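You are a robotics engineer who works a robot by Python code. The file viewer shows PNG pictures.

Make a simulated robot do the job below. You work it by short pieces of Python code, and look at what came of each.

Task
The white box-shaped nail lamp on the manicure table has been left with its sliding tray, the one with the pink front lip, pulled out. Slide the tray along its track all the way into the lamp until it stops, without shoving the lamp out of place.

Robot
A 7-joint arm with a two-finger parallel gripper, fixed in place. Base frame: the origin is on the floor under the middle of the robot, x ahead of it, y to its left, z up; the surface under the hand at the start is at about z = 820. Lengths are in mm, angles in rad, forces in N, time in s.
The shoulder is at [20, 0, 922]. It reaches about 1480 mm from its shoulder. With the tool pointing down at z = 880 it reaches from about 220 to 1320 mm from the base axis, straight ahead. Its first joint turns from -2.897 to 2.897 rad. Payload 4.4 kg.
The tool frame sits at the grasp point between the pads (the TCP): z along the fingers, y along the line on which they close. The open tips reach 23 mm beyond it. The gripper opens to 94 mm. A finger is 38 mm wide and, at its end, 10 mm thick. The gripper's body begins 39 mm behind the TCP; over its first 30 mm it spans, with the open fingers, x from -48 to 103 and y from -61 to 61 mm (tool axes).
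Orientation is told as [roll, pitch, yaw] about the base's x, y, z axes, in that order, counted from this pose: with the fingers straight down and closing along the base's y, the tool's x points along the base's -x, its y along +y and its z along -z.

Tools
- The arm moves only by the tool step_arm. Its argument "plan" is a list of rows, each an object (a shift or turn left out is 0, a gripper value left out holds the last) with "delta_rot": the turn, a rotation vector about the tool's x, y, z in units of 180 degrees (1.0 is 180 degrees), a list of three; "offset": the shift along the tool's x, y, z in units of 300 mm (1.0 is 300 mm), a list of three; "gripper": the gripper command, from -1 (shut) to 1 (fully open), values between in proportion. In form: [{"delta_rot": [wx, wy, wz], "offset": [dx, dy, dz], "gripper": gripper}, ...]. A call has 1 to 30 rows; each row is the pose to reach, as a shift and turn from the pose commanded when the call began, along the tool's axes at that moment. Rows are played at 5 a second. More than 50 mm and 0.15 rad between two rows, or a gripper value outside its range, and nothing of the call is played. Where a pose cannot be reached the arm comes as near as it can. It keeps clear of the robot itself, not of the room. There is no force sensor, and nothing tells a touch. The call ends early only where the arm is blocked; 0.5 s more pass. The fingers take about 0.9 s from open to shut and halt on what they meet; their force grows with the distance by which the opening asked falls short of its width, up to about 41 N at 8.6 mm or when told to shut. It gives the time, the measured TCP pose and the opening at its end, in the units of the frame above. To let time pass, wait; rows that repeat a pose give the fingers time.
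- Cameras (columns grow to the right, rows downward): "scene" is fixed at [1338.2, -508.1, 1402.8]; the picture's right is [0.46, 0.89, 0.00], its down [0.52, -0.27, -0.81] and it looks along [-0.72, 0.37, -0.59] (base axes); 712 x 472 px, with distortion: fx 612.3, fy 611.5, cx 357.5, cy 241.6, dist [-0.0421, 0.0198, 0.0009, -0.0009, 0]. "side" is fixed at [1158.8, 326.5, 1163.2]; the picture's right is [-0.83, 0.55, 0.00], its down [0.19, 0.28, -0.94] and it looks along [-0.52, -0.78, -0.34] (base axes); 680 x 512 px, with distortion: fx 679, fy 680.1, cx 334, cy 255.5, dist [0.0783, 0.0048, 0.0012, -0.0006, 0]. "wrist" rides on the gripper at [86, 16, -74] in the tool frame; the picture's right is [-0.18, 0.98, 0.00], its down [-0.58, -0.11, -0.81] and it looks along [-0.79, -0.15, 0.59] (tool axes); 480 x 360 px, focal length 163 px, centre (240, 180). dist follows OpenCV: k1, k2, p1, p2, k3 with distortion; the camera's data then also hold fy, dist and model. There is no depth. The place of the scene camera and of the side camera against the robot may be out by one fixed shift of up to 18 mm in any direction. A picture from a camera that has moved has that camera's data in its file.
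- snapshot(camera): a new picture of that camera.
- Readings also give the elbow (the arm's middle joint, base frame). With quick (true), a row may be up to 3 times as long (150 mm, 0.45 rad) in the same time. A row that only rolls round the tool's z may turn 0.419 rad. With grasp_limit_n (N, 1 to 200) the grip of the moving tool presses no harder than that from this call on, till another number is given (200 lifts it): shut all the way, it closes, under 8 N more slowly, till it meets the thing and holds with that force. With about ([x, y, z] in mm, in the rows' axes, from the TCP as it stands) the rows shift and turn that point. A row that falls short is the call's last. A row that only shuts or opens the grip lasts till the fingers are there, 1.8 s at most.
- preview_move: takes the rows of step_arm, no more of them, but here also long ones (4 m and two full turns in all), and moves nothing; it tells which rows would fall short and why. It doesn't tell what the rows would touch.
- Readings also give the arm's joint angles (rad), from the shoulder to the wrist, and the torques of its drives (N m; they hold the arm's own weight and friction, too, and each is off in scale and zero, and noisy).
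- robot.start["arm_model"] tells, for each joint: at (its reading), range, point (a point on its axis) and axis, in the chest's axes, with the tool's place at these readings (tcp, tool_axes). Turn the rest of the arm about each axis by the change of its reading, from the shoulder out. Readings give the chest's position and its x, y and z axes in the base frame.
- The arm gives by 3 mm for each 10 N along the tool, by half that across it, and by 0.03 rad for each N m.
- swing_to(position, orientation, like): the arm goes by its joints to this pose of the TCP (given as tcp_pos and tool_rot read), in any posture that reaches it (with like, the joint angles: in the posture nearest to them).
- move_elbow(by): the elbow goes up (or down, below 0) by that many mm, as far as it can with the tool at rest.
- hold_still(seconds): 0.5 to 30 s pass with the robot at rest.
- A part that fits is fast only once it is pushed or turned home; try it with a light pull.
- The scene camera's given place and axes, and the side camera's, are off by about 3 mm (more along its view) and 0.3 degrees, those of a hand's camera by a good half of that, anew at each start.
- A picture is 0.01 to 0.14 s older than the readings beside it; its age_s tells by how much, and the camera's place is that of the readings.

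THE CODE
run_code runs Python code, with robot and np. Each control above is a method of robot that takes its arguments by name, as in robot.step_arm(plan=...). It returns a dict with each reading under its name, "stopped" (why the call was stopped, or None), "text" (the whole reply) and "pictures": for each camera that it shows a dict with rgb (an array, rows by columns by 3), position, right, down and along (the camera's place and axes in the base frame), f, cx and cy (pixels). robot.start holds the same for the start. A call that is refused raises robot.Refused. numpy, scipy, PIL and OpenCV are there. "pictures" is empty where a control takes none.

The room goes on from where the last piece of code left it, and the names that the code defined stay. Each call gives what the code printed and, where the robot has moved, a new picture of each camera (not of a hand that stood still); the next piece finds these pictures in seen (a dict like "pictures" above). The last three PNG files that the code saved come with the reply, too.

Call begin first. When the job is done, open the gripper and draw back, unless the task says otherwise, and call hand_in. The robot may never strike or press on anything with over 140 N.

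Request:
begin()

```text
The code runs in /workdir/runs/start0.
time_s: 0.0
tcp_pos: [660.8, -439.5, 1040.5]
tool_rot: [-0.001, 0.0, -0.002]
width: 93.8
joint angles: [0.6, 0.159, 0.279, 1.754, 0.0, 0.949, -0.599]
joint torques: [-0.26, -43.13, -48.34, -19.69, 0.17, 0.06, -0.1]
elbow: [219.2, -135.2, 1545.5]
chest position: [0.5, -0.4, 922.1]
chest axes: [[1.0, -0.0002, 0.0], [0.0002, 1.0, 0.0], [0.0, 0.0, 1.0]]
at 0 s; pictures: scene, wrist, side
```

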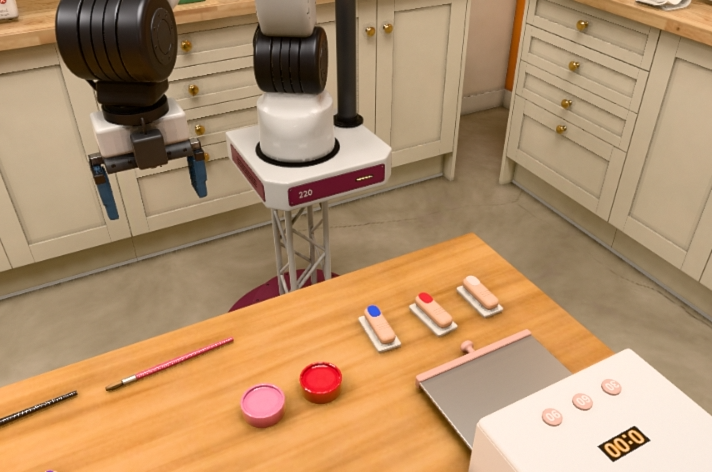

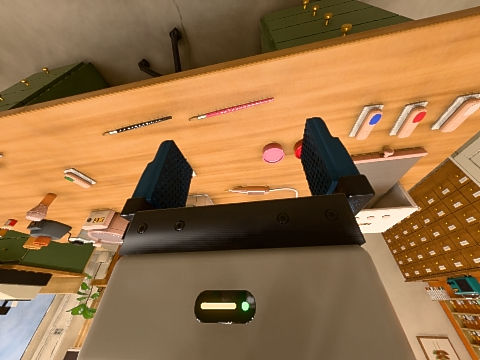

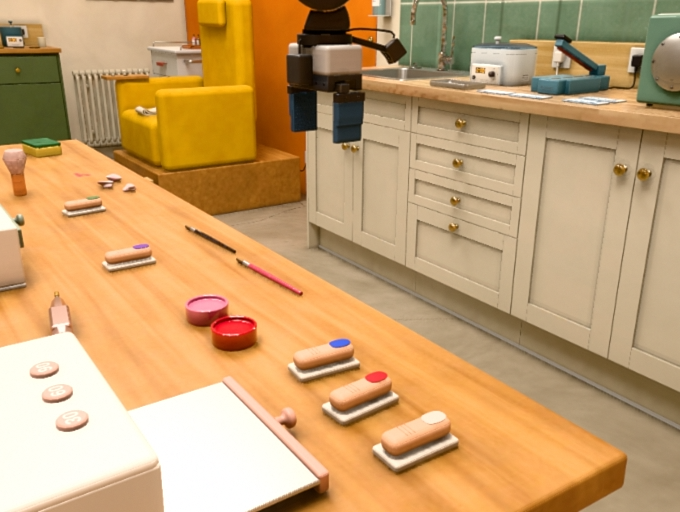

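```python
import numpy as np, cv2
from PIL import Image
s=robot.start
print(s.keys())
for k,v in s.items():
    if k not in('pictures',): print(k, v)
for c,p in s['pictures'].items():
    print(c,{k:(v if k!='rgb' else v.shape) for k,v in p.items()})
def zoom(p,box,name,sc=4):
    x0,y0,x1,y1=box
    im=Image.fromarray(p['rgb'][y0:y1,x0:x1]).resize(((x1-x0)*sc,(y1-y0)*sc),Image.BICUBIC)
    im.save(name)
zoom(s['pictures']['scene'],(400,280,712,472),'a.png')
zoom(s['pictures']['side'],(0,300,360,512),'b.png')
zoom(s['pictures']['wrist'],(300,80,480,260),'c.png',5)
```

```text
dict_keys(['stopped', 'text', 'time_s', 'tcp_pos', 'tool_rot', 'width', 'joint angles', 'joint torques', 'elbow', 'chest position', 'chest axes', 'pictures', 'arm_model'])
stopped None
text time_s: 0.0
tcp_pos: [660.8, -439.5, 1040.5]
tool_rot: [-0.001, 0.0, -0.002]
width: 93.8
joint angles: [0.6, 0.159, 0.279, 1.754, 0.0, 0.949, -0.599]
joint torques: [-0.26, -43.13, -48.34, -19.69, 0.17, 0.06, -0.1]
elbow: [219.2, -135.2, 1545.5]
chest position: [0.5, -0.4, 922.1]
chest axes: [[1.0, -0.0002, 0.0], [0.0002, 1.0, 0.0], [0.0, 0.0, 1.0]]
time_s 0.0
tcp_pos [660.8, -439.5, 1040.5]
tool_rot [-0.001, 0.0, -0.002]
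width 93.8
joint angles [0.6, 0.159, 0.279, 1.754, 0.0, 0.949, -0.599]
joint torques [-0.26, -43.13, -48.34, -19.69, 0.17, 0.06, -0.1]
elbow [219.2, -135.2, 1545.5]
chest position [0.5, -0.4, 922.1]
chest axes [[1.0, -0.0002, 0.0], [0.0002, 1.0, 0.0], [0.0, 0.0, 1.0]]
arm_model {'at': [0.5997, 0.159, 0.27908, 1.75493, 0.0, 0.94859, -0.59952], 'range': [[-2.86234, 2.86234], [-1.46608, 2.05949], [-0.45379, 1.65806], [0.03491, 2.56563], [-2.86234, 2.86234], [-2.00713, 2.00713], [-3.00197, 3.00197]], 'point': [[20.0, 0.0, -221.9], [20.0, 0.0, 0.0], [64.2, -30.2, 333.7], [219.1, -136.2, 619.0], [376.6, -243.8, 542.4], [661.2, -438.5, 295.1], [661.2, -438.5, 225.1]], 'axis': [[0.0, 0.0, -1.0], [0.5644, 0.8255, 0.0], [0.5644, 0.8255, 0.0], [0.5644, 0.8255, 0.0], [0.6707, -0.4586, -0.5829], [0.5644, 0.8255, -0.0001], [-0.0001, 0.0, -1.0]], 'slides': [False, False, False, False, False, False, False], 'tcp': [661.2, -438.5, 118.1], 'tool_axes': [[-1.0, 0.0003, 0.0001], [0.0003, 1.0, 0.0], [-0.0001, 0.0, -1.0]]}
scene {'position': array([1338.2, -508.1, 1402.8]), 'right': array([0.4615, 0.8872, 0.    ]), 'down': array([ 0.522 , -0.2715, -0.8086]), 'along': array([-0.7173,  0.3731, -0.5884]), 'f': 612.3, 'cx': 357.5, 'cy': 241.6, 'fy': 611.5, 'dist': array([-0.0421,  0.0198,  0.0009, -0.0009,  0.    ]), 'model': 'radial', 'age_s': 0.03, 'rgb': (472, 712, 3)}
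wrist {'position': array([ 574.4, -422. , 1115.1]), 'right': array([0.1849, 0.9827, 0.0016]), 'down': array([ 0.5804, -0.1105,  0.8068]), 'along': array([ 0.7931, -0.1482, -0.5907]), 'f': 162.6, 'cx': 240.0, 'cy': 180.0, 'age_s': 0.055, 'rgb': (360, 480, 3)}
side {'position': array([1158.8,  326.5, 1163.2]), 'right': array([-0.8322,  0.5545,  0.    ]), 'down': array([ 0.1869,  0.2804, -0.9415]), 'along': array([-0.5221, -0.7835, -0.337 ]), 'f': 679.0, 'cx': 334.0, 'cy': 255.5, 'fy': 680.1, 'dist': array([ 0.0783,  0.0048,  0.0012, -0.0006,  0.    ]), 'model': 'radial', 'age_s': 0.045, 'rgb': (512, 680, 3)}
at 0 s; pictures: a.png, b.png, c.png
```

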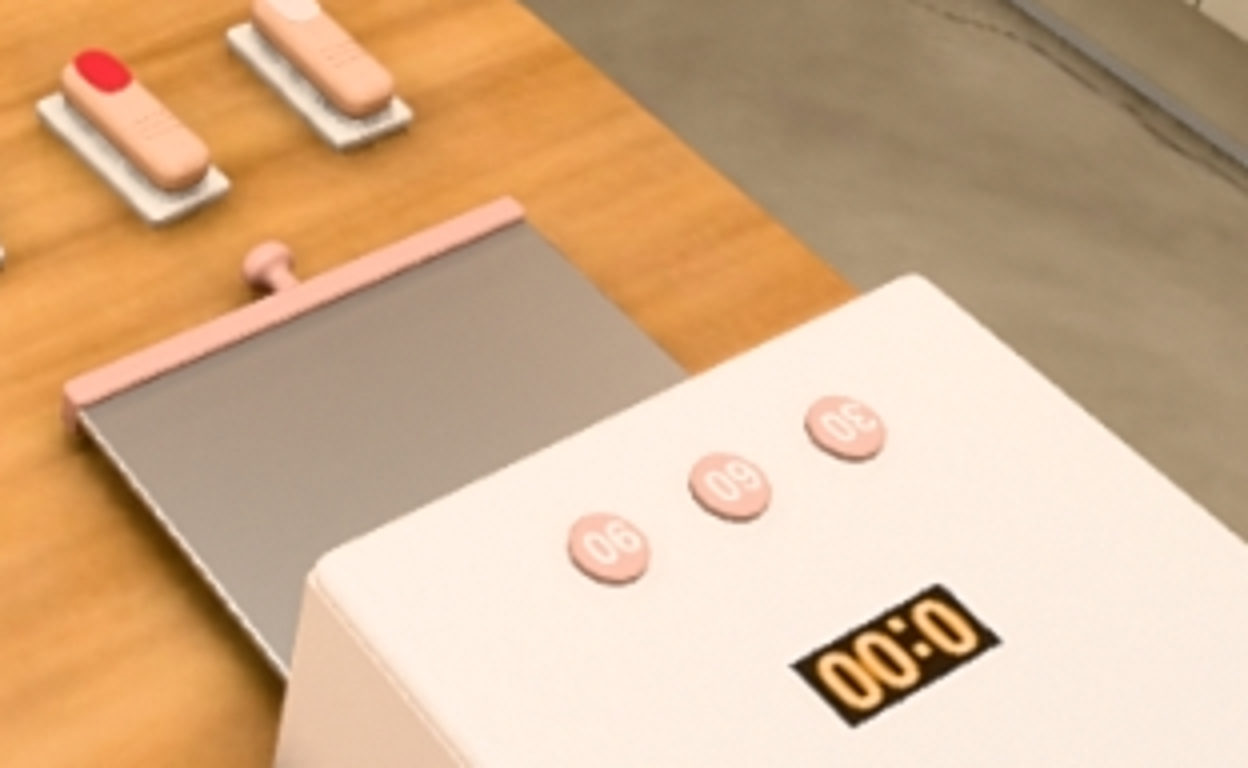

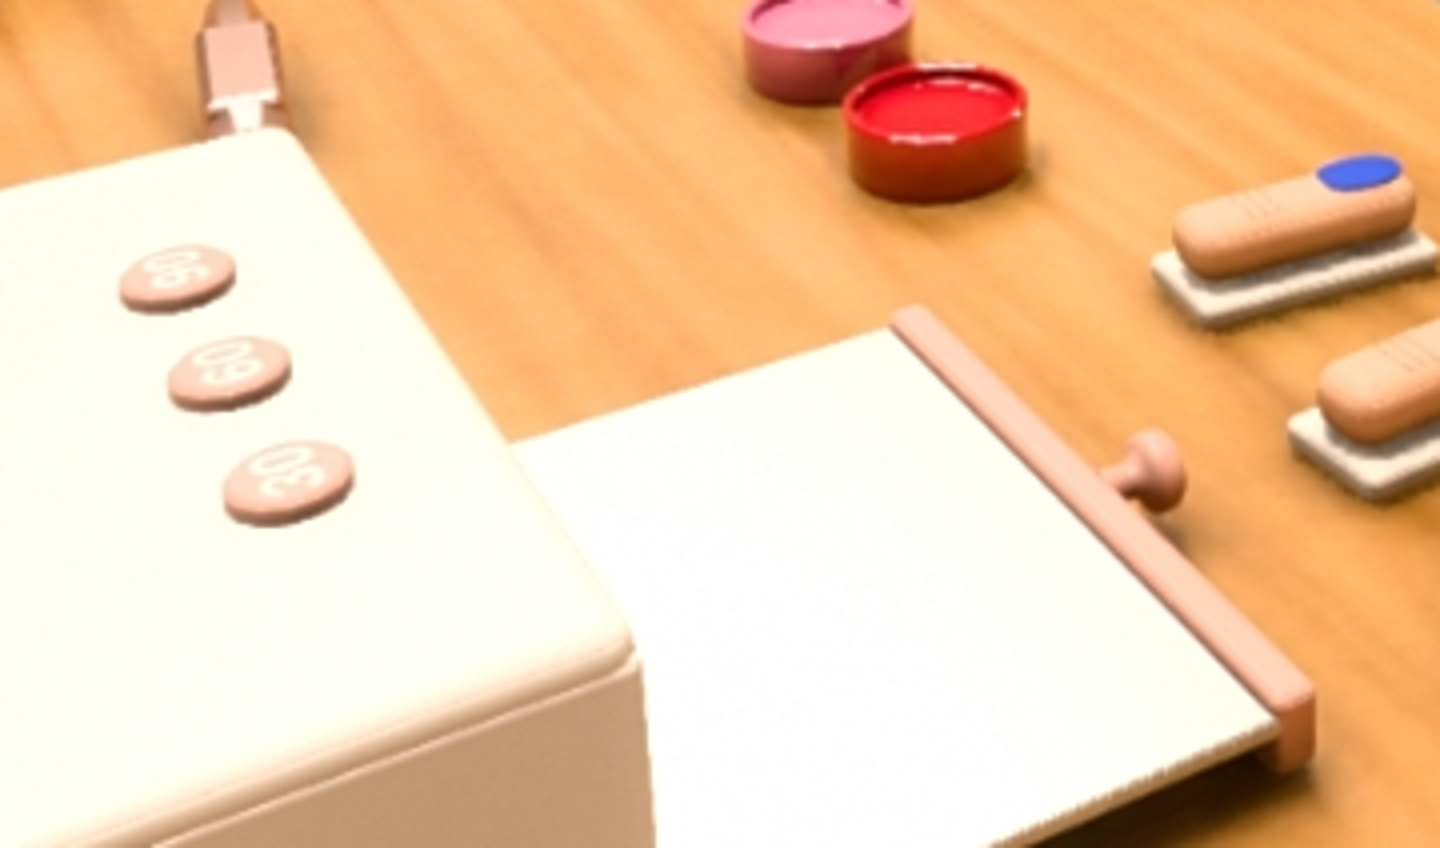

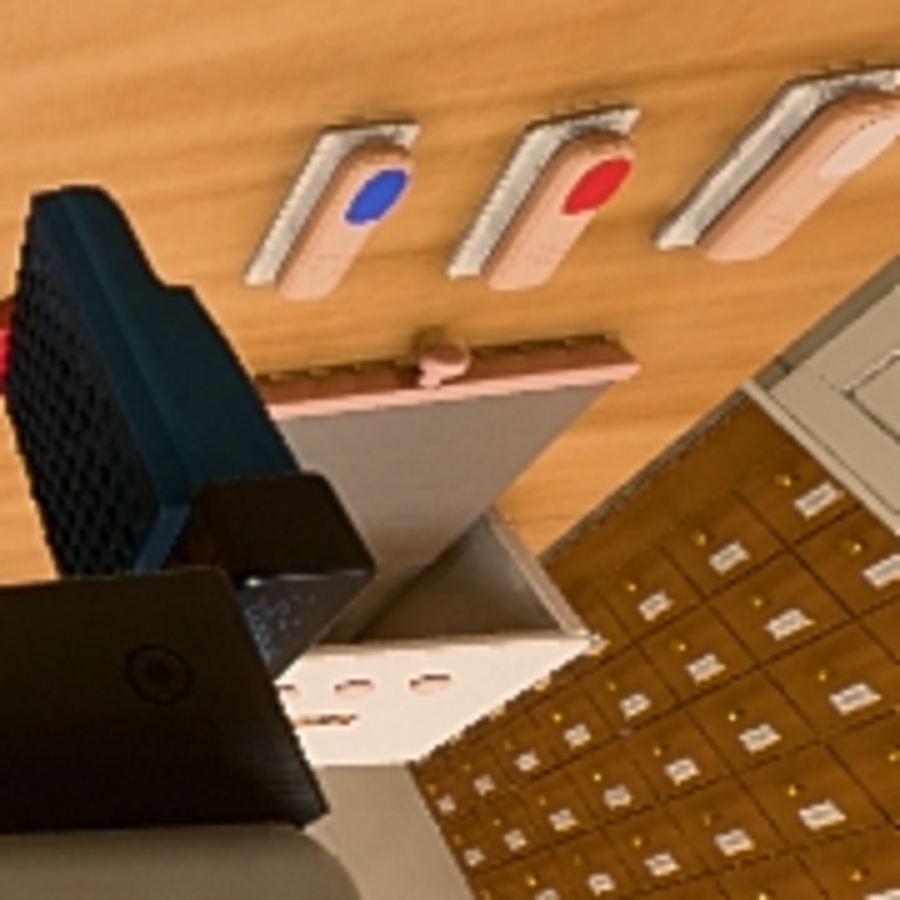

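```python
def ray(p,u,v):
    K=np.array([[p['f'],0,p['cx']],[0,p.get('fy',p['f']),p['cy']],[0,0,1]])
    d=np.array(p.get('dist',np.zeros(5)),float)
    n=cv2.undistortPoints(np.array([[[u,v]]],float),K,d)[0,0]
    r=n[0]*np.array(p['right'])+n[1]*np.array(p['down'])+np.array(p['along'])
    return np.array(p['position'],float), r/np.linalg.norm(r)
def proj(p,X):
    K=np.array([[p['f'],0,p['cx']],[0,p.get('fy',p['f']),p['cy']],[0,0,1]])
    d=np.array(p.get('dist',np.zeros(5)),float)
    R=np.array([p['right'],p['down'],p['along']])
    Xc=(np.atleast_2d(X)-p['position'])@R.T
    return cv2.projectPoints(Xc.astype(float),np.zeros(3),np.zeros(3),K,d)[0][:,0]
def tri(rays):
    A=np.zeros((3,3));b=np.zeros(3)
    for o,r in rays:
        M=np.eye(3)-np.outer(r,r);A+=M;b+=M@o
    X=np.linalg.solve(A,b)
    return X,[round(float(np.linalg.norm(np.cross(X-o,r))),1) for o,r in rays]
def unz(uv,o,sc): return (o[0]+(uv[0]+.5)/sc-.5,o[1]+(uv[1]+.5)/sc-.5)
def onz(r,z):
    o,d=r; return o+d*(z-o[2])/d[2]
P0=s['pictures']
F={'knob':((268,266),(1155,470)),'lipL':((72,388),(908,313)),'lipR':((513,205),(1290,692)),
'b90':((609,546),(177,276)),'b60':((730,484),(229,371)),'b30':((846,426),(289,480)),
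'cL':((318,562),(285,130)),'cR':((915,275),(630,645)),
'rednail':((103,70),None)}
np.set_printoptions(precision=1,suppress=True)
G={}
for k,(a,b) in F.items():
    if b is None: continue
    X,e=tri([ray(P0['scene'],*unz(a,(400,280),4)),ray(P0['side'],*unz(b,(0,300),4))])
    G[k]=X
    print(k,X,e,'wrist',proj(P0['wrist'],X), (proj(P0['wrist'],X)-[300,80])*5)
for k,a,b in [('blue',(374,311),(340,343)),('red',(425,297.5),(376,377)),('white',(471,281),(433,417)),('redpot',(321,376),(233.5,326)),('pinkpot',(262.5,399),(207,303))]:
    X,e=tri([ray(P0['scene'],*a),ray(P0['side'],*b)]);G[k]=X
    print(k,X,e,'wrist',proj(P0['wrist'],X), (proj(P0['wrist'],X)-[300,80])*5)
```

```text
knob [ 906.6 -124.5  828.4] [0.5, 0.5] wrist [[387.8 150.1]] [[438.8 350.7]]
lipL [ 924.7 -210.5  832.4] [0.0, 0.0] wrist [[347.  161.1]] [[235.2 405.3]]
lipR [925.7 -39.6 833.2] [0.1, 0.1] wrist [[424.3 152.4]] [[621.4 362.2]]
b90 [1087.8 -163.8  914.9] [0.8, 0.8] wrist [[356.3 216. ]] [[281.4 680.1]]
b60 [1087.7 -123.8  915.1] [0.6, 0.6] wrist [[371. 215.]] [[355.  675.1]]
b30 [1087.8  -83.7  915.1] [0.7, 0.7] wrist [[386.1 214. ]] [[430.7 669.8]]
cL [1054.8 -226.6  909.4] [1.1, 1.1] wrist [[336.3 211.3]] [[181.7 656.7]]
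cR [1054.8  -20.4  909. ] [0.0, 0.0] wrist [[417.2 205. ]] [[586.1 625. ]]
blue [ 799.3 -202.7  836.3] [0.9, 0.9] wrist [[374.4 117.9]] [[371.9 189.3]]
red [ 809.  -126.5  836.3] [0.1, 0.1] wrist [[416.6 115.7]] [[582.9 178.4]]
white [808.1 -46.9 835.3] [0.3, 0.3] wrist [[466.7 107.5]] [[833.5 137.5]]
redpot [ 867.9 -313.7  830.8] [0.0, 0.0] wrist [[307.7 150. ]] [[ 38.6 350. ]]
pinkpot [ 867.2 -389.5  830.4] [0.8, 0.8] wrist [[275.2 154. ]] [[-123.9  369.9]]
at 0 s; pictures: none, as the robot has not moved
```

```python
from scipy.spatial.transform import Rotation as Ro
R0=np.diag([-1.,1,-1])
def Rof(rpy): return Ro.from_euler('xyz',rpy).as_matrix()@R0
cmd={'p':np.array([660.8,-439.5,1040.5]),'R':Rof([0,0,0])}
log=[]
def rows_to(p,R,step=30,astep=0.1,g=None,hold=0):
    p=np.array(p,float)
    d=cmd['R'].T@(p-cmd['p']); w=Ro.from_matrix(cmd['R'].T@R).as_rotvec()
    n=int(max(1,np.ceil(np.linalg.norm(d)/step-1e-6),np.ceil(np.linalg.norm(w)/astep-1e-6)))
    rows=[]
    for i in list(range(1,n+1))+[n]*hold:
        r={'offset':(d*i/n/300).tolist(),'delta_rot':(w*i/n/np.pi).tolist()}
        if g is not None: r['gripper']=g
        rows.append(r)
    return rows
def go(p,rpy=None,step=30,astep=0.1,g=None,hold=1,**kw):
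    R=cmd['R'] if rpy is None else Rof(rpy)
    rows=rows_to(p,R,step,astep,g,hold)
    r=robot.step_arm(plan=rows,**kw)
    cmd['p']=np.array(p,float);cmd['R']=R
    log.append(r)
    print('t',r['time_s'],'tcp',r['tcp_pos'],'rot',r['tool_rot'],'w',r['width'],'stopped',r['stopped'],'\n  tq',r['joint torques'])
    return r
print(robot.preview_move(plan=rows_to([800,-125,1000],Rof([0,0,0])))['text'])
r=go([800,-125,1000],[0,0,0])
print(r['text'], r['pictures'].keys())
```

```text
every row is in reach
t 2.9 tcp [801.5, -124.1, 1000.7] rot [-0.002, 0.001, -0.004] w 93.8 stopped None 
  tq [1.53, -46.41, -48.69, -17.27, 0.21, -0.01, -0.12]
time_s: 2.9
tcp_pos: [801.5, -124.1, 1000.7]
tool_rot: [-0.002, 0.001, -0.004]
width: 93.8
joint angles: [0.157, 0.192, 0.318, 1.731, -0.002, 0.902, -0.155]
joint torques: [1.53, -46.41, -48.69, -17.27, 0.21, -0.01, -0.12]
elbow: [287.6, -42.4, 1527.8]
joints allow a turn about the tool's z of: [3.142, -2.793]
chest position: [0.5, -0.4, 922.1]
chest axes: [[1.0, 0.0, 0.0], [0.0, 1.0, 0.0], [0.0, 0.0, 1.0]] dict_keys([])
at 3 s; pictures: scene, wrist, side
```

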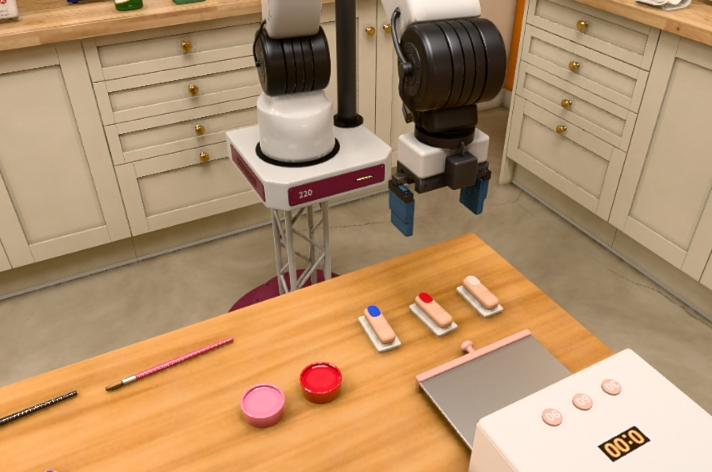

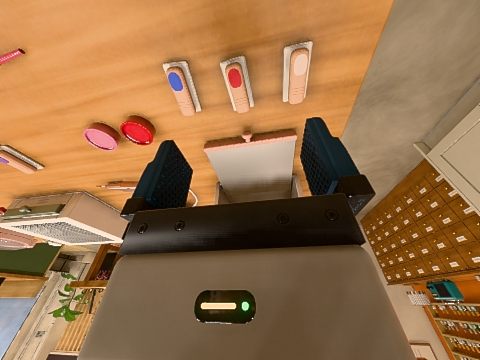

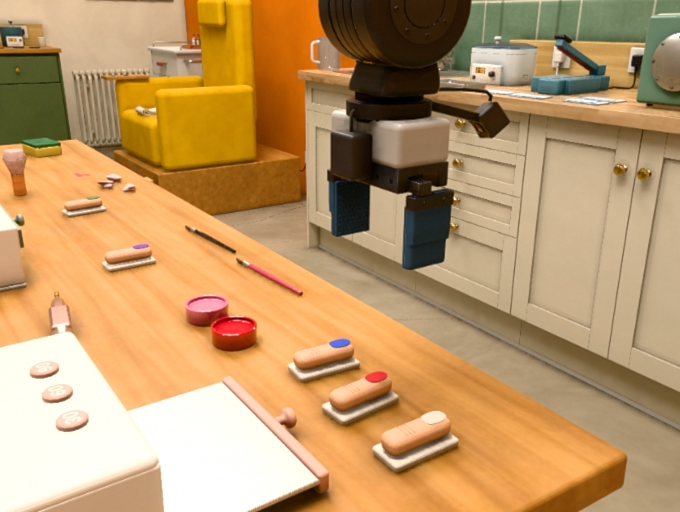

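```python
P1=dict(seen); r1=r
from PIL import ImageDraw
def zoomo(p,box,name,sc=4,pts=(),lines=()):
    x0,y0,x1,y1=box
    im=Image.fromarray(p['rgb'][y0:y1,x0:x1]).resize(((x1-x0)*sc,(y1-y0)*sc),Image.BICUBIC)
    d=ImageDraw.Draw(im)
    f=lambda X:(proj(p,np.array(X,float))[0]-[x0,y0]+.5)*sc-.5
    for X in pts:
        u,v=f(X); d.ellipse([u-3,v-3,u+3,v+3],outline=(0,255,0))
    for A,B in lines:
        d.line([tuple(f(A)),tuple(f(B))],fill=(0,255,0))
    im.save(name)
def fingerpts(r):
    R=Rof(r['tool_rot']);p=np.array(r['tcp_pos']);w=r['width']/2
    return [p+R@np.array([x,sg*y,23]) for x in(-19,19) for y in (w,w+10) for sg in(-1,1)]
zoomo(P1['scene'],(370,120,510,250),'a.png',7,fingerpts(r1))
zoomo(P1['side'],(310,80,520,280),'b.png',5,fingerpts(r1))
zoomo(P1['wrist'],(150,30,330,220),'c.png',6,list(G.values()))
```

```text
at 3 s; pictures: a.png, b.png, c.png
```

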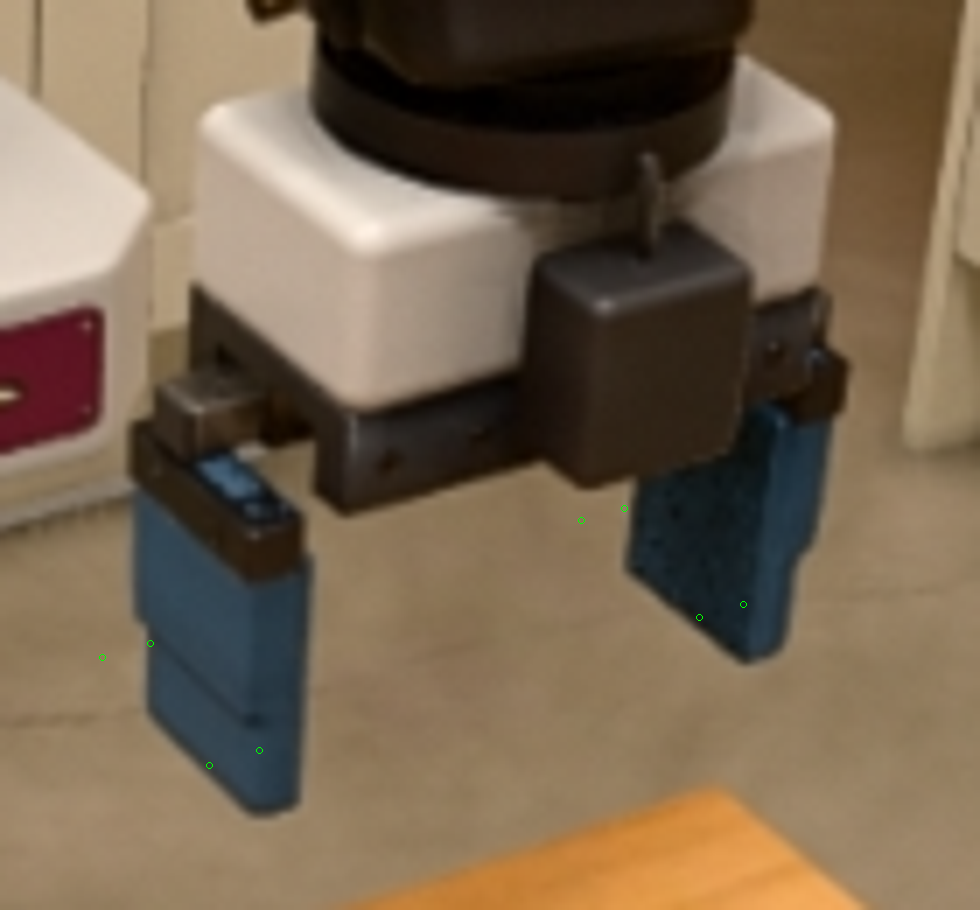

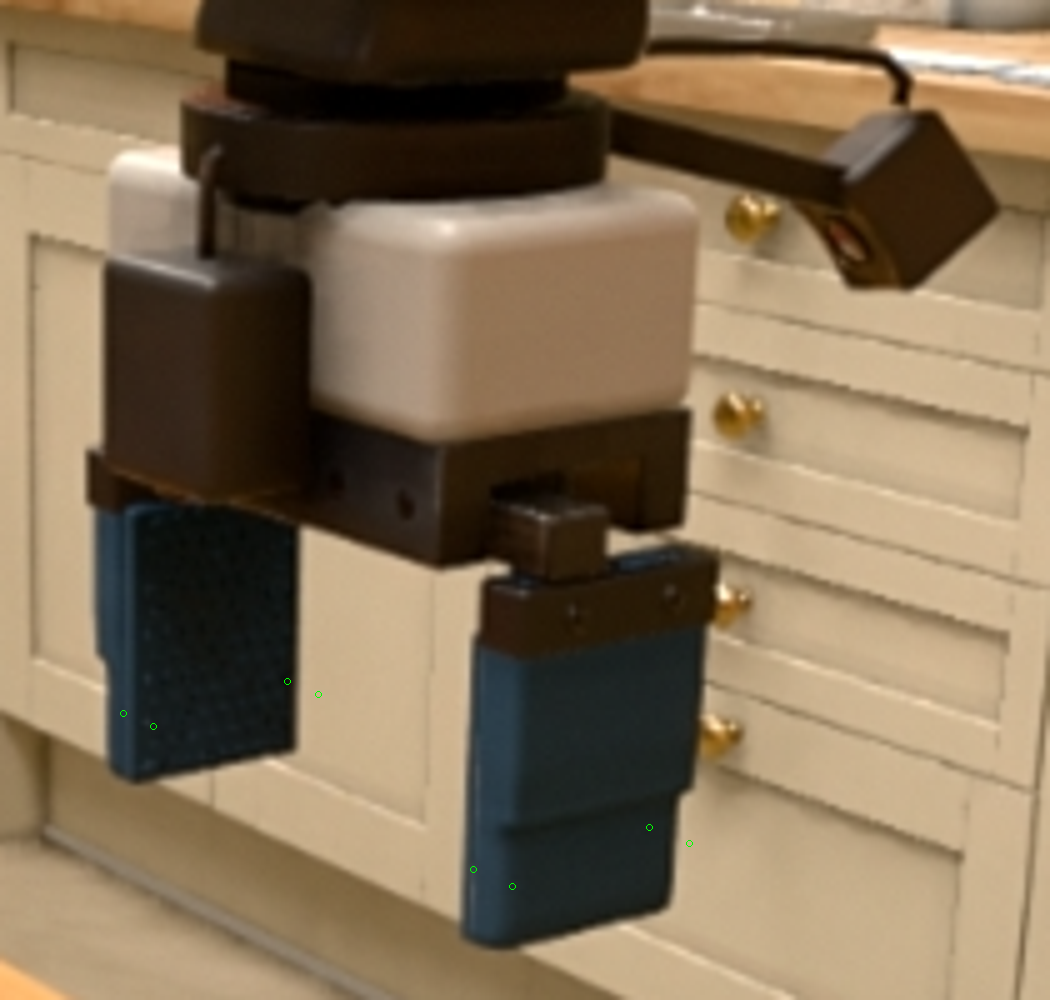

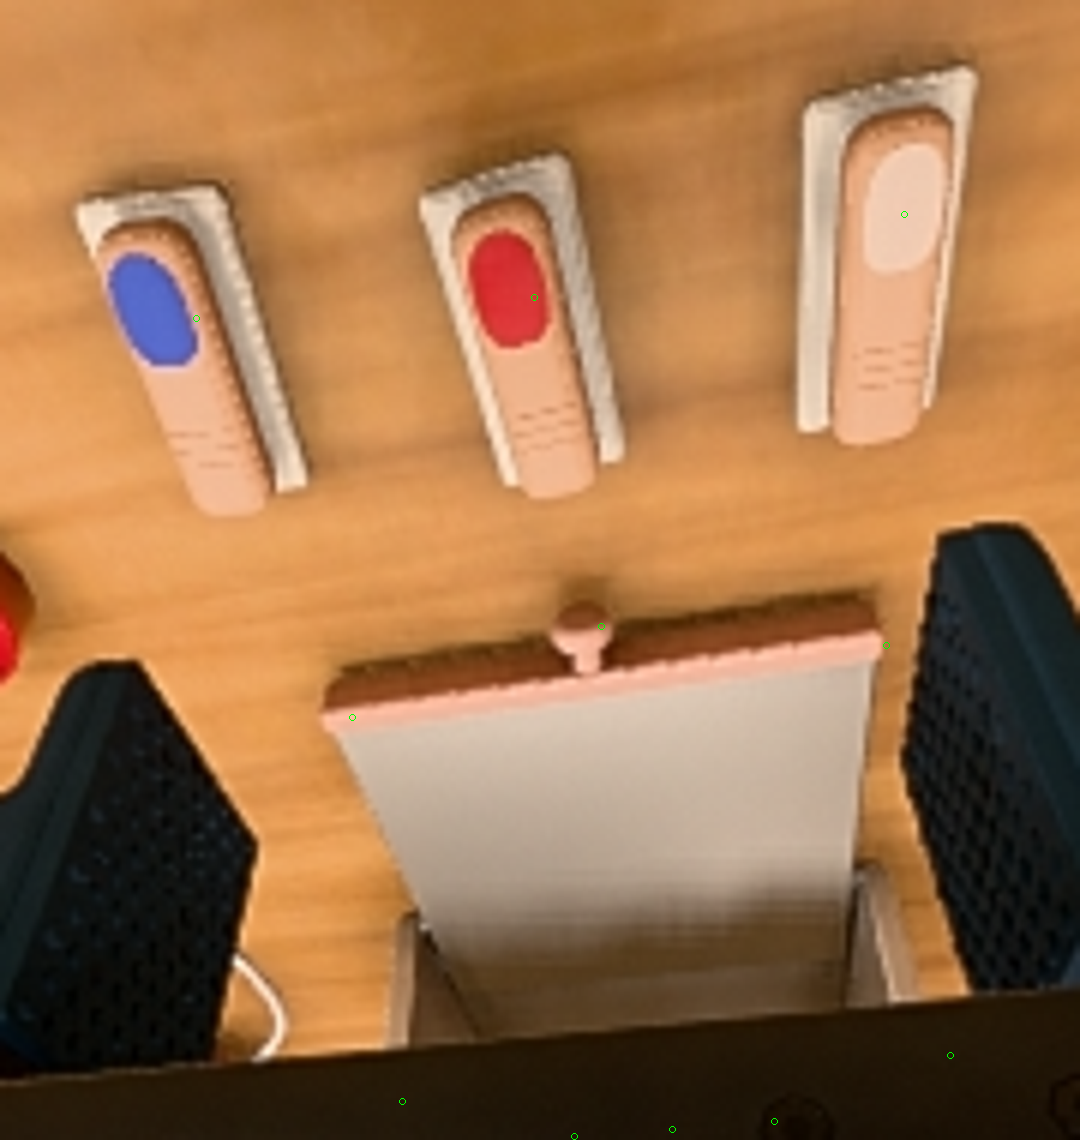

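```python
from scipy.optimize import least_squares
def toolpt(r,x): return np.array(r['tcp_pos'])+Rof(r['tool_rot'])@np.array(x,float)
w=r1['width']/2
so=(370,120);do=(310,80)
known=[('scene',toolpt(r1,[-19,w,23]),unz((748,663),so,7)),
('scene',toolpt(r1,[19,w,23]),unz((626,569),so,7)),
('scene',toolpt(r1,[-19,-w,23]),unz((299,805),so,7)),
('scene',toolpt(r1,[18,-w-9,23]),unz((147,713),so,7)),
('side',toolpt(r1,[-19,w,23]),unz((463,936),do,5)),
('side',toolpt(r1,[18,w+9,23]),unz((671,908),do,5)),
('side',toolpt(r1,[-19,-w,23]),unz((135,783),do,5)),
('side',toolpt(r1,[19,-w,23]),unz((297,749),do,5))]
obs={}
for k,(a,b) in F.items():
    if b is None: continue
    obs[k]=[('scene',None,unz(a,(400,280),4)),('side',None,unz(b,(0,300),4))]
for k,a,b in [('blue',(374,311),(340,343)),('red',(425,297.5),(376,377)),('white',(471,281),(433,417))]:
    obs[k]=[('scene',None,a),('side',None,b)]
for k,uv in dict(knob=(582,630),lipL=(328,722),lipR=(879,643),blue=(153,309),red=(510,289),white=(903,208)).items():
    obs[k].append(('w',P1['wrist'],unz(uv,(150,30),6)))
for k,uv in dict(knob=(441,362),lipR=(632,370),b30=(430,684),b60=(354,687),cR=(598,642),blue=(377,197),red=(597,185)).items():
    obs[k].append(('w',P0['wrist'],unz(uv,(300,80),5)))
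keys=list(obs)
def camfix(c,x,p=None):
    p=dict(P0[c] if p is None else p); i=0 if c=='scene' else 1
    dR=Ro.from_rotvec(x[9+3*i:12+3*i]/1000).as_matrix()
    p['position']=P0[c]['position']+x[:3]+x[3+3*i:6+3*i]
    for k in('right','down','along'): p[k]=dR@P0[c][k]
    return p
def wfix(p,x):
    p=dict(p);B=np.array([p['right'],p['down'],p['along']]).T
    p['position']=p['position']+B@x[15:18]
    B=B@Ro.from_rotvec(x[18:21]/1000).as_matrix()
    p['right'],p['down'],p['along']=B.T
    return p
def res(x):
    C={c:camfix(c,x) for c in('scene','side')};o=[]
    for c,X,uv in known: o+=list((proj(C[c],X)[0]-uv)/0.7)
    for i,k in enumerate(keys):
        X=x[21+3*i:24+3*i]
        for c,p,uv in obs[k]:
            o+=list((proj(wfix(p,x) if c=='w' else C[c],X)[0]-uv)/0.7)
    o+=list(x[:3]/15)+list(x[3:9]/2.5)+list(x[9:15]/4)+list(x[15:18]/1.5)+list(x[18:21]/3)
    return np.array(o)
x0=np.concatenate([np.zeros(21)]+[G[k] for k in keys])
sol=least_squares(res,x0);xc=sol.x
print(xc[:21],np.abs(sol.fun).max(),np.sqrt(np.mean(sol.fun**2)))
H={k:xc[21+3*i:24+3*i] for i,k in enumerate(keys)}
for k in H: print(k,H[k])
```

```text
[-9.4 -5.   7.2 -1.4  0.4 -0.6  1.2 -0.6  0.8 -0.8  0.2 -3.   0.4  0.6
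  1.5 -0.9 -0.5 -0.4  0.8  2.  -3.5] 2.0586940485751324 0.5624753904406142
knob [ 898.9 -130.2  836.8]
lipL [ 917.  -215.6  841. ]
lipR [917.5 -45.1 841.1]
b90 [1079.5 -169.4  923.1]
b60 [1079.5 -129.7  923. ]
b30 [1079.5  -89.8  923. ]
cL [1046.5 -231.9  917.8]
cR [1046.8  -25.8  917.1]
blue [ 792.  -208.   845.2]
red [ 801.8 -131.4  845.1]
white [801.4 -51.4 844.7]
at 3 s; pictures: none, as the robot has not moved
```

```python
def fx(c,p): return wfix(p,xc) if c=='wrist' else camfix(c,xc,p)
r2=go([850,-130,930],[0,-np.radians(20),0],step=20,astep=0.07)
P2={c:robot.snapshot(camera=c)['pictures'][c] for c in('scene','side','wrist')}
zoomo(fx('wrist',P2['wrist']),(140,10,340,220),'c.png',5,list(H.values()))
zoomo(fx('side',P2['side']),(120,150,520,512),'b.png',3,fingerpts(r2))
```

```text
t 4.6 tcp [849.6, -128.9, 932.6] rot [-0.002, -0.348, 0.002] w 93.8 stopped None 
  tq [-0.17, -45.52, -51.37, -15.8, 0.13, -0.13, -0.26]
at 5 s; pictures: scene, wrist, side, c.png, b.png
```

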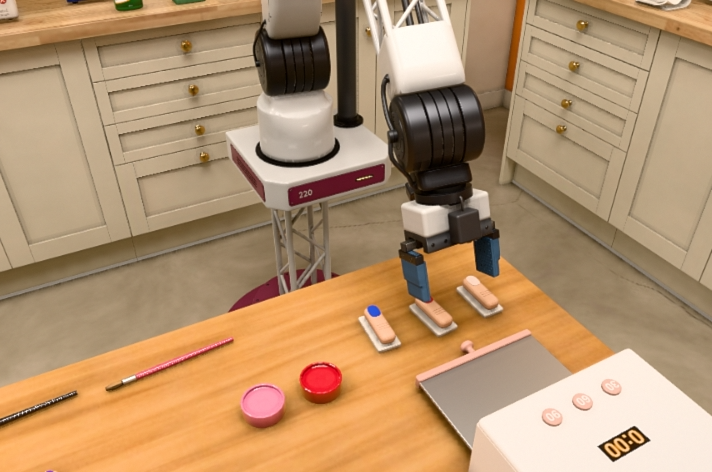

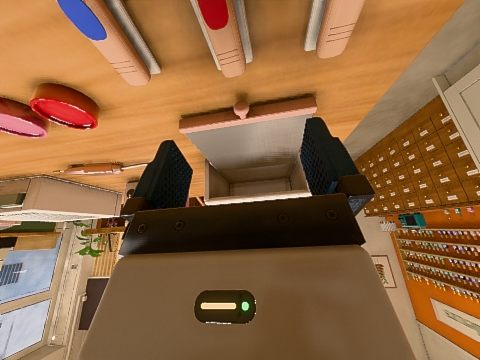

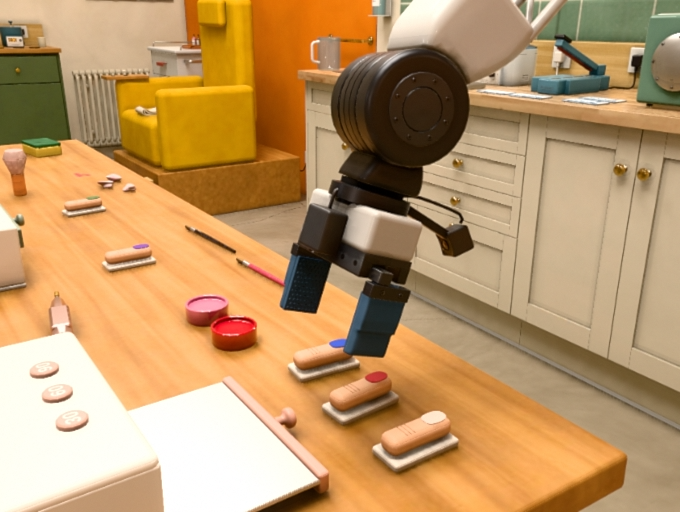

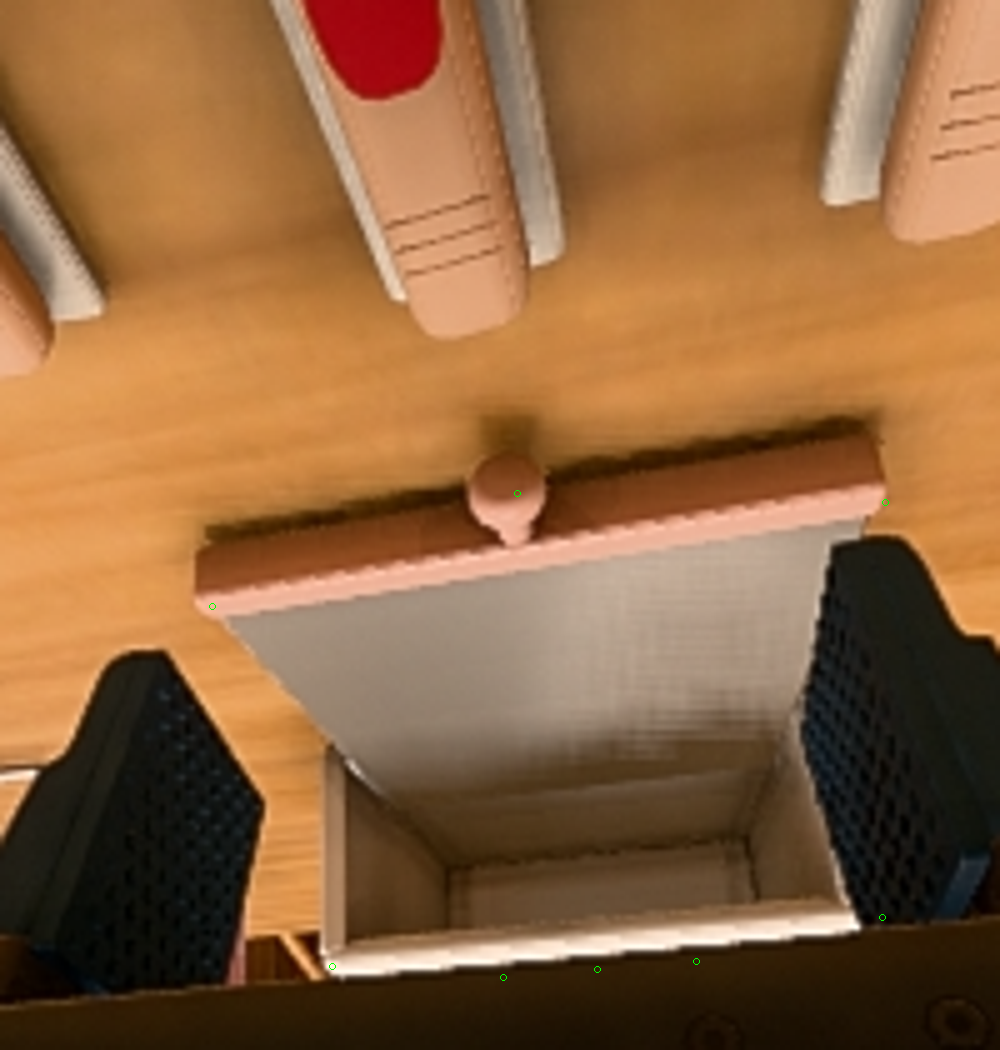

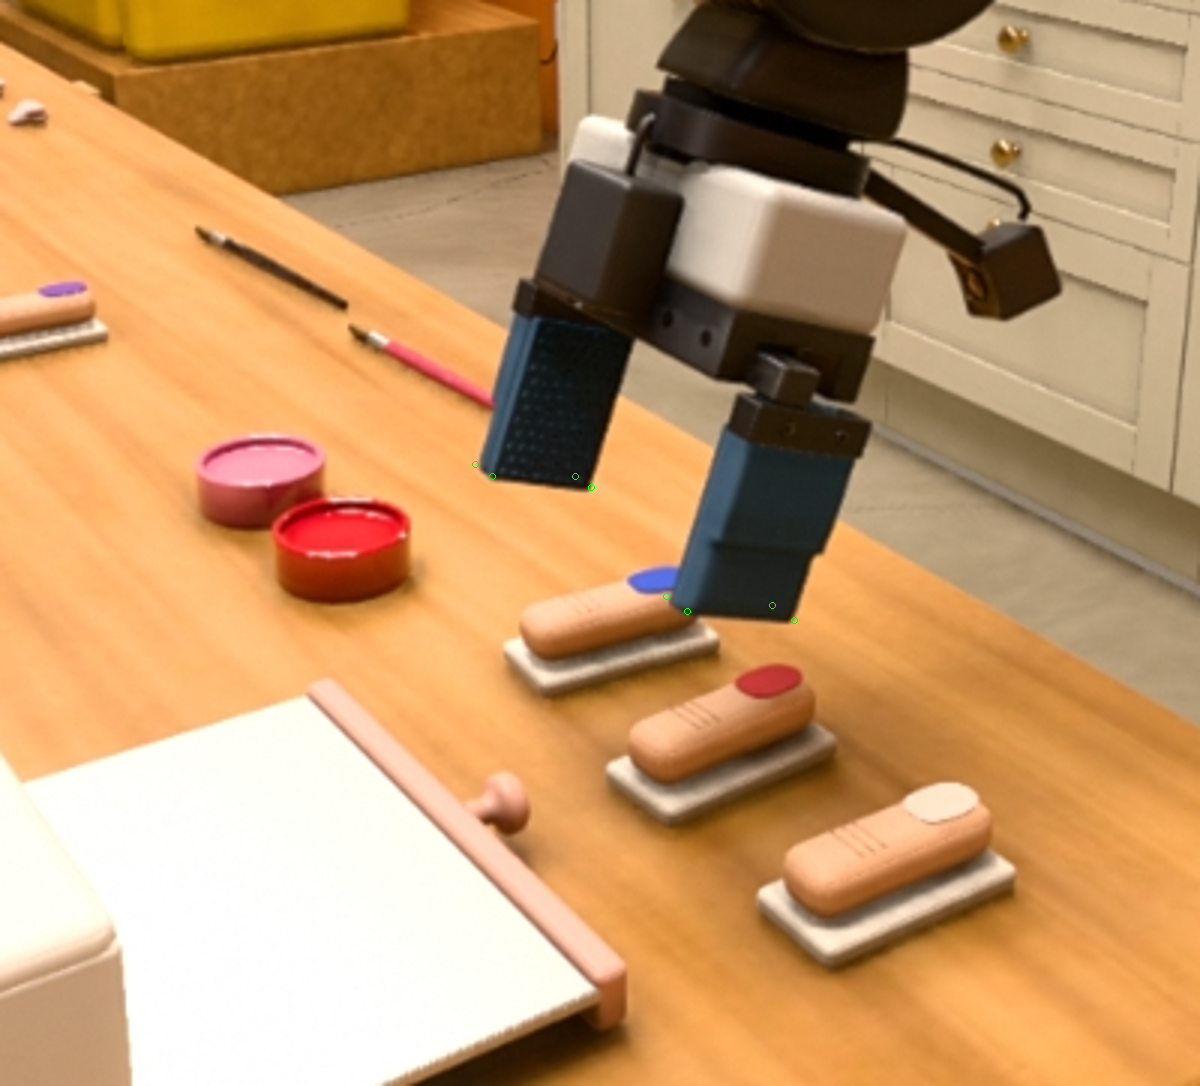

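```python
Cs=fx('scene',P0['scene']);Cd=fx('side',P0['side']);W2=fx('wrist',P2['wrist']);W1=fx('wrist',P1['wrist'])
rs=lambda uv:ray(Cs,*unz(uv,(400,280),4))
rd=lambda uv:ray(Cd,*unz(uv,(120,150),3))
rw2=lambda uv:ray(W2,*unz(uv,(140,10),5))
rw1=lambda uv:ray(W1,*unz(uv,(150,30),6))
print('red base +x,-y top',tri([rs((157,217)),rd((608,768)),rw2((392,298)),rw1((505,486))]))
print('red base +x,+y top',tri([rs((229,182)),rd((668,810)),rw2((563,255)),rw1((623,459))]))
print('white base +x,-y top',tri([rs((343,142)),rd((759,895)),rw2((824,203)),rw1((799,432))]))
print('white base +x,+y top',tri([rs((411,112)),rd((830,950))]))
print('table corner',tri([ray(Cs,472,233),ray(Cd,627,455)]))
def onx(r,x):
    o,d=r; return o+d*(x-o[0])/d[0]
def ony(r,y):
    o,d=r; return o+d*(y-o[1])/d[1]
for n,uv in dict(lipfronttop=(626,968),lipbacktop=(598,984),lipfrontbot=(626,1020),lipbackbot=(598,1032),traytop=(597,990),traybot=(597,1000),lampfront_top=(120,950),lampfront_low=(130,1080)).items():
    print(n,ony(rd(uv),-44.5 if 'lamp' not in n else -25))
print('knob front',ony(rd((531,803)),-130),'top',ony(rd((508,772)),-130),'bot',ony(rd((512,834)),-130))
print('lip front bottom', onx(rw2((200,547)),913),onx(rw2((868,430)),913),'top',onx(rw2((195,598)),913),onx(rw2((885,484)),913))
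print('wall front bottom',onz(rw2((327,746)),820),onz(rw2((345,748)),820), onz(rw1((405,918)),820),onz(rw1((420,915)),820),onz(rw1((858,870)),820),onz(rw1((878,868)),820))
print('tray rear',onz(rw2((410,815)),836),onz(rw2((775,762)),836),onz(rw1((468,1000)),836),onz(rw1((848,960)),836))
print('back wall',onz(rw2((450,868)),826),onz(rw2((745,840)),826))
print('roof inner', onx(rw2((347,945)),1046))
zoomo(W2,(190,140,320,210),'c.png',10)
```

```text
red base +x,-y top (array([ 855.2, -144.3,  826.6]), [1.6, 1.2, 2.1, 0.8])
red base +x,+y top (array([ 853.4, -112.8,  827.3]), [0.8, 0.2, 1.4, 0.6])
white base +x,-y top (array([854.9, -66.7, 826.1]), [1.8, 1.0, 2.2, 0.5])
white base +x,+y top (array([854.1, -34.6, 827.3]), [0.1, 0.1])
table corner (array([672.7,  47. , 816.7]), [0.7, 0.7])
lipfronttop [912.7 -44.5 839.8]
lipbacktop [921.1 -44.5 838.6]
lipfrontbot [912.7 -44.5 824.2]
lipbackbot [921.2 -44.5 824.3]
traytop [921.4 -44.5 837. ]
traybot [921.5 -44.5 834. ]
lampfront_top [1046.   -25.   913.2]
lampfront_low [1046.3  -25.   882.2]
knob front [ 890.3 -130.   833.6] top [ 897.8 -130.   846.6] bot [ 896.9 -130.   825.5]
lip front bottom [ 913.  -217.8  824.8] [913.  -47.  823.7] top [ 913.  -218.4  840.4] [913.  -46.  839.4]
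wall front bottom [1053.1 -237.   820. ] [1057.4 -230.4  820. ] [1053.8 -233.4  820. ] [1052.7 -226.1  820. ] [1053.8  -36.6  820. ] [1053.9  -28.5  820. ]
tray rear [1108.2 -215.7  836. ] [1093.1  -44.3  836. ] [1102.3 -215.6  836. ] [1098.1  -40.6  836. ]
back wall [1244.3 -227.3  826. ] [1249.2  -38.7  826. ]
roof inner [1046.  -225.5  910. ]
at 5 s; pictures: c.png
```

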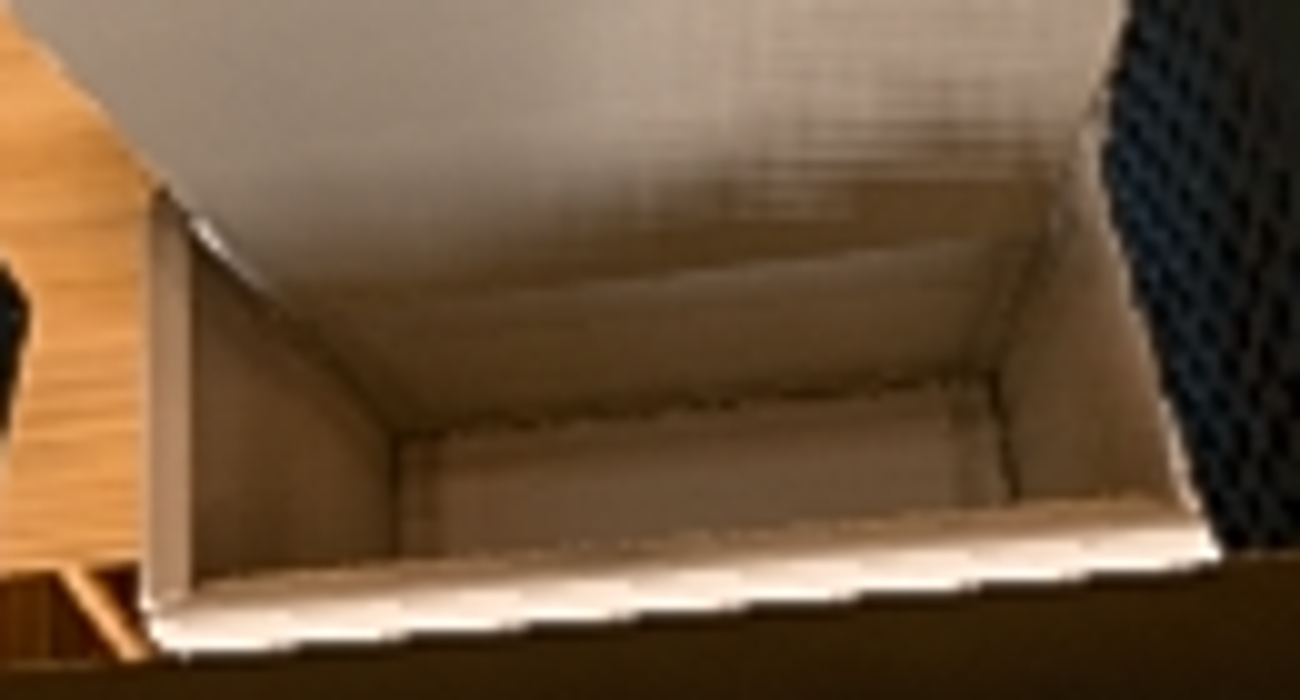

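```python
r=go([886,-130.5,925],[0,0,0],step=15,astep=0.06,g=46/47-1)
r=go([886,-130.5,880],step=12,hold=2)
def look(r,wbox=(140,10,340,220),dbox=(100,250,460,512),pts=True):
    P={c:robot.snapshot(camera=c)['pictures'][c] for c in('scene','side','wrist')}
    zoomo(fx('wrist',P['wrist']),wbox,'c.png',4)
    zoomo(fx('side',P['side']),dbox,'b.png',3,fingerpts(r) if pts else ())
    return P
P3=look(r)
```

```text
t 6.0 tcp [885.9, -128.4, 925.7] rot [0.006, -0.002, 0.001] w 46.3 stopped None 
  tq [-1.58, -55.92, -55.7, -19.09, 0.2, 0.1, -0.37]
t 7.3 tcp [887.3, -129.1, 880.4] rot [0.006, -0.004, 0.001] w 46.3 stopped None 
  tq [-0.19, -56.08, -55.0, -16.08, 0.07, 0.04, -0.33]
at 7 s; pictures: scene, wrist, side, c.png, b.png
```

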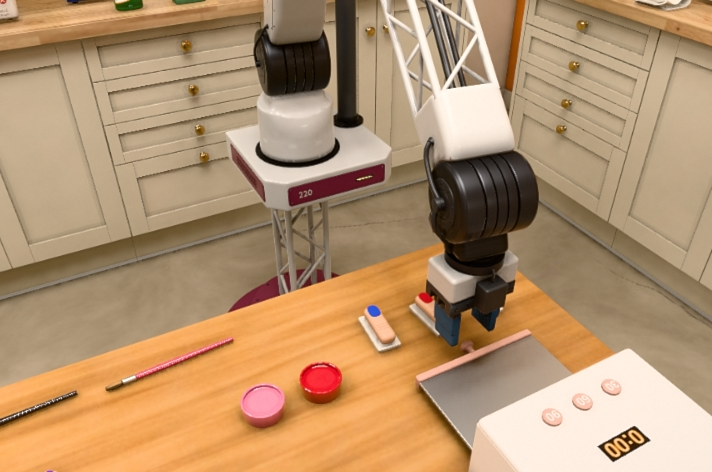

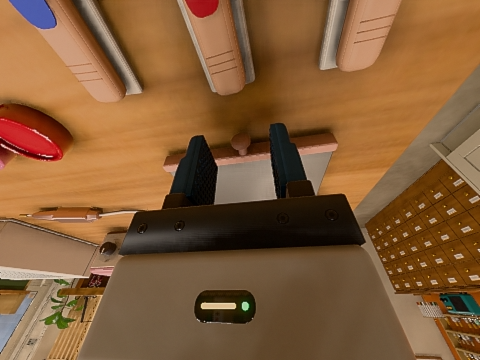

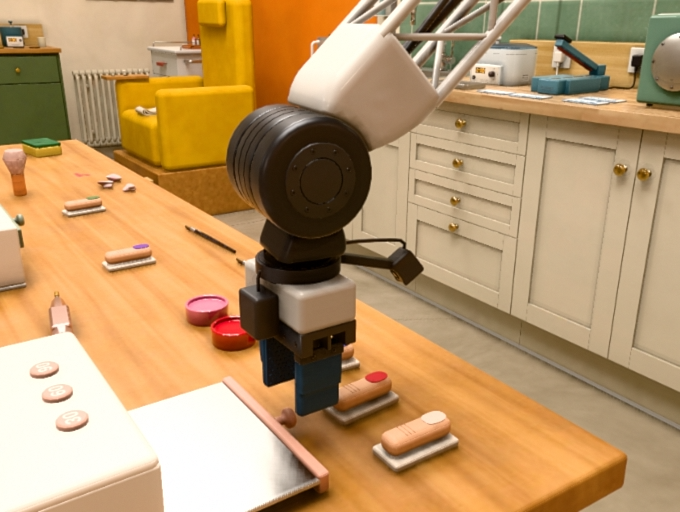

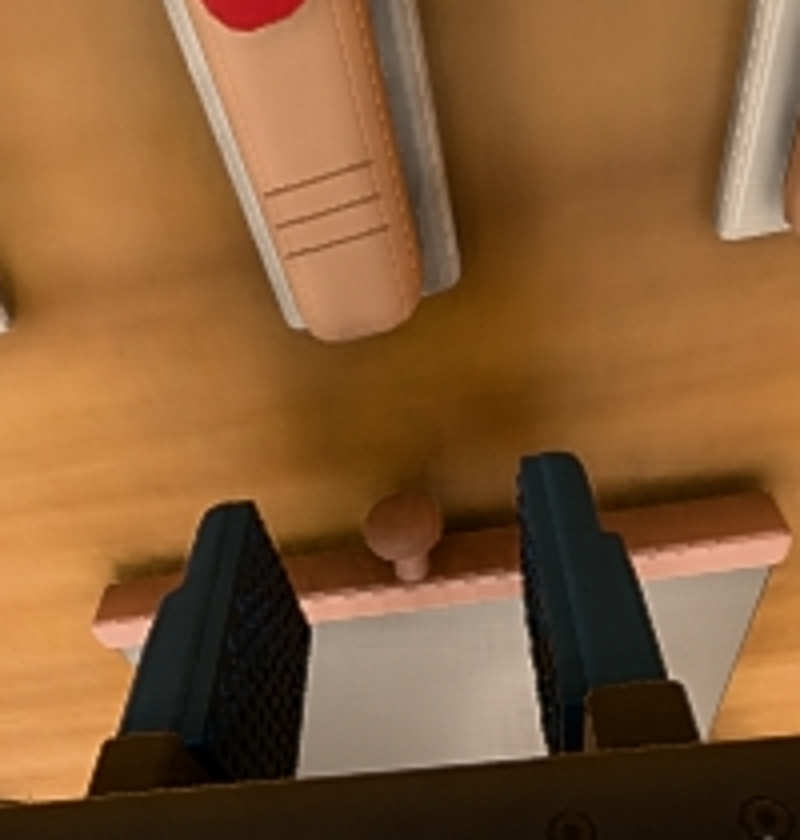

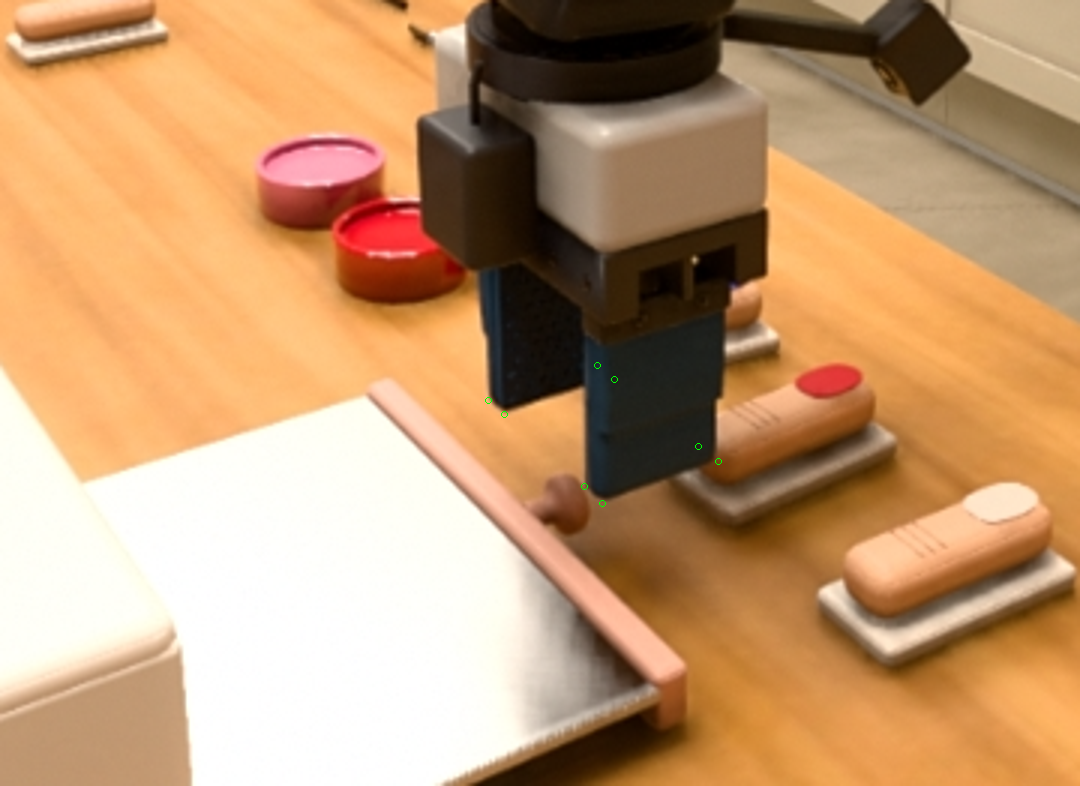

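```python
r=go([885,-131.5,850],step=6,hold=2)
Pa={c:robot.snapshot(camera=c)['pictures'][c] for c in('scene','side','wrist')}
zoomo(fx('side',Pa['side']),(100,250,460,512),'a.png',3,fingerpts(r))
r=go([905,-131.5,850],step=2.5,hold=2)
P4=look(r)
```

```text
t 9.0 tcp [885.4, -129.2, 850.9] rot [0.006, -0.004, 0.001] w 46.3 stopped None 
  tq [-0.28, -56.88, -55.5, -15.79, 0.05, 0.02, -0.11]
t 11.3 tcp [905.1, -129.7, 850.3] rot [0.006, -0.002, 0.001] w 46.3 stopped None 
  tq [0.84, -56.16, -55.82, -17.74, 0.2, 0.01, -0.27]
at 11 s; pictures: scene, wrist, side, a.png, c.png, b.png
```

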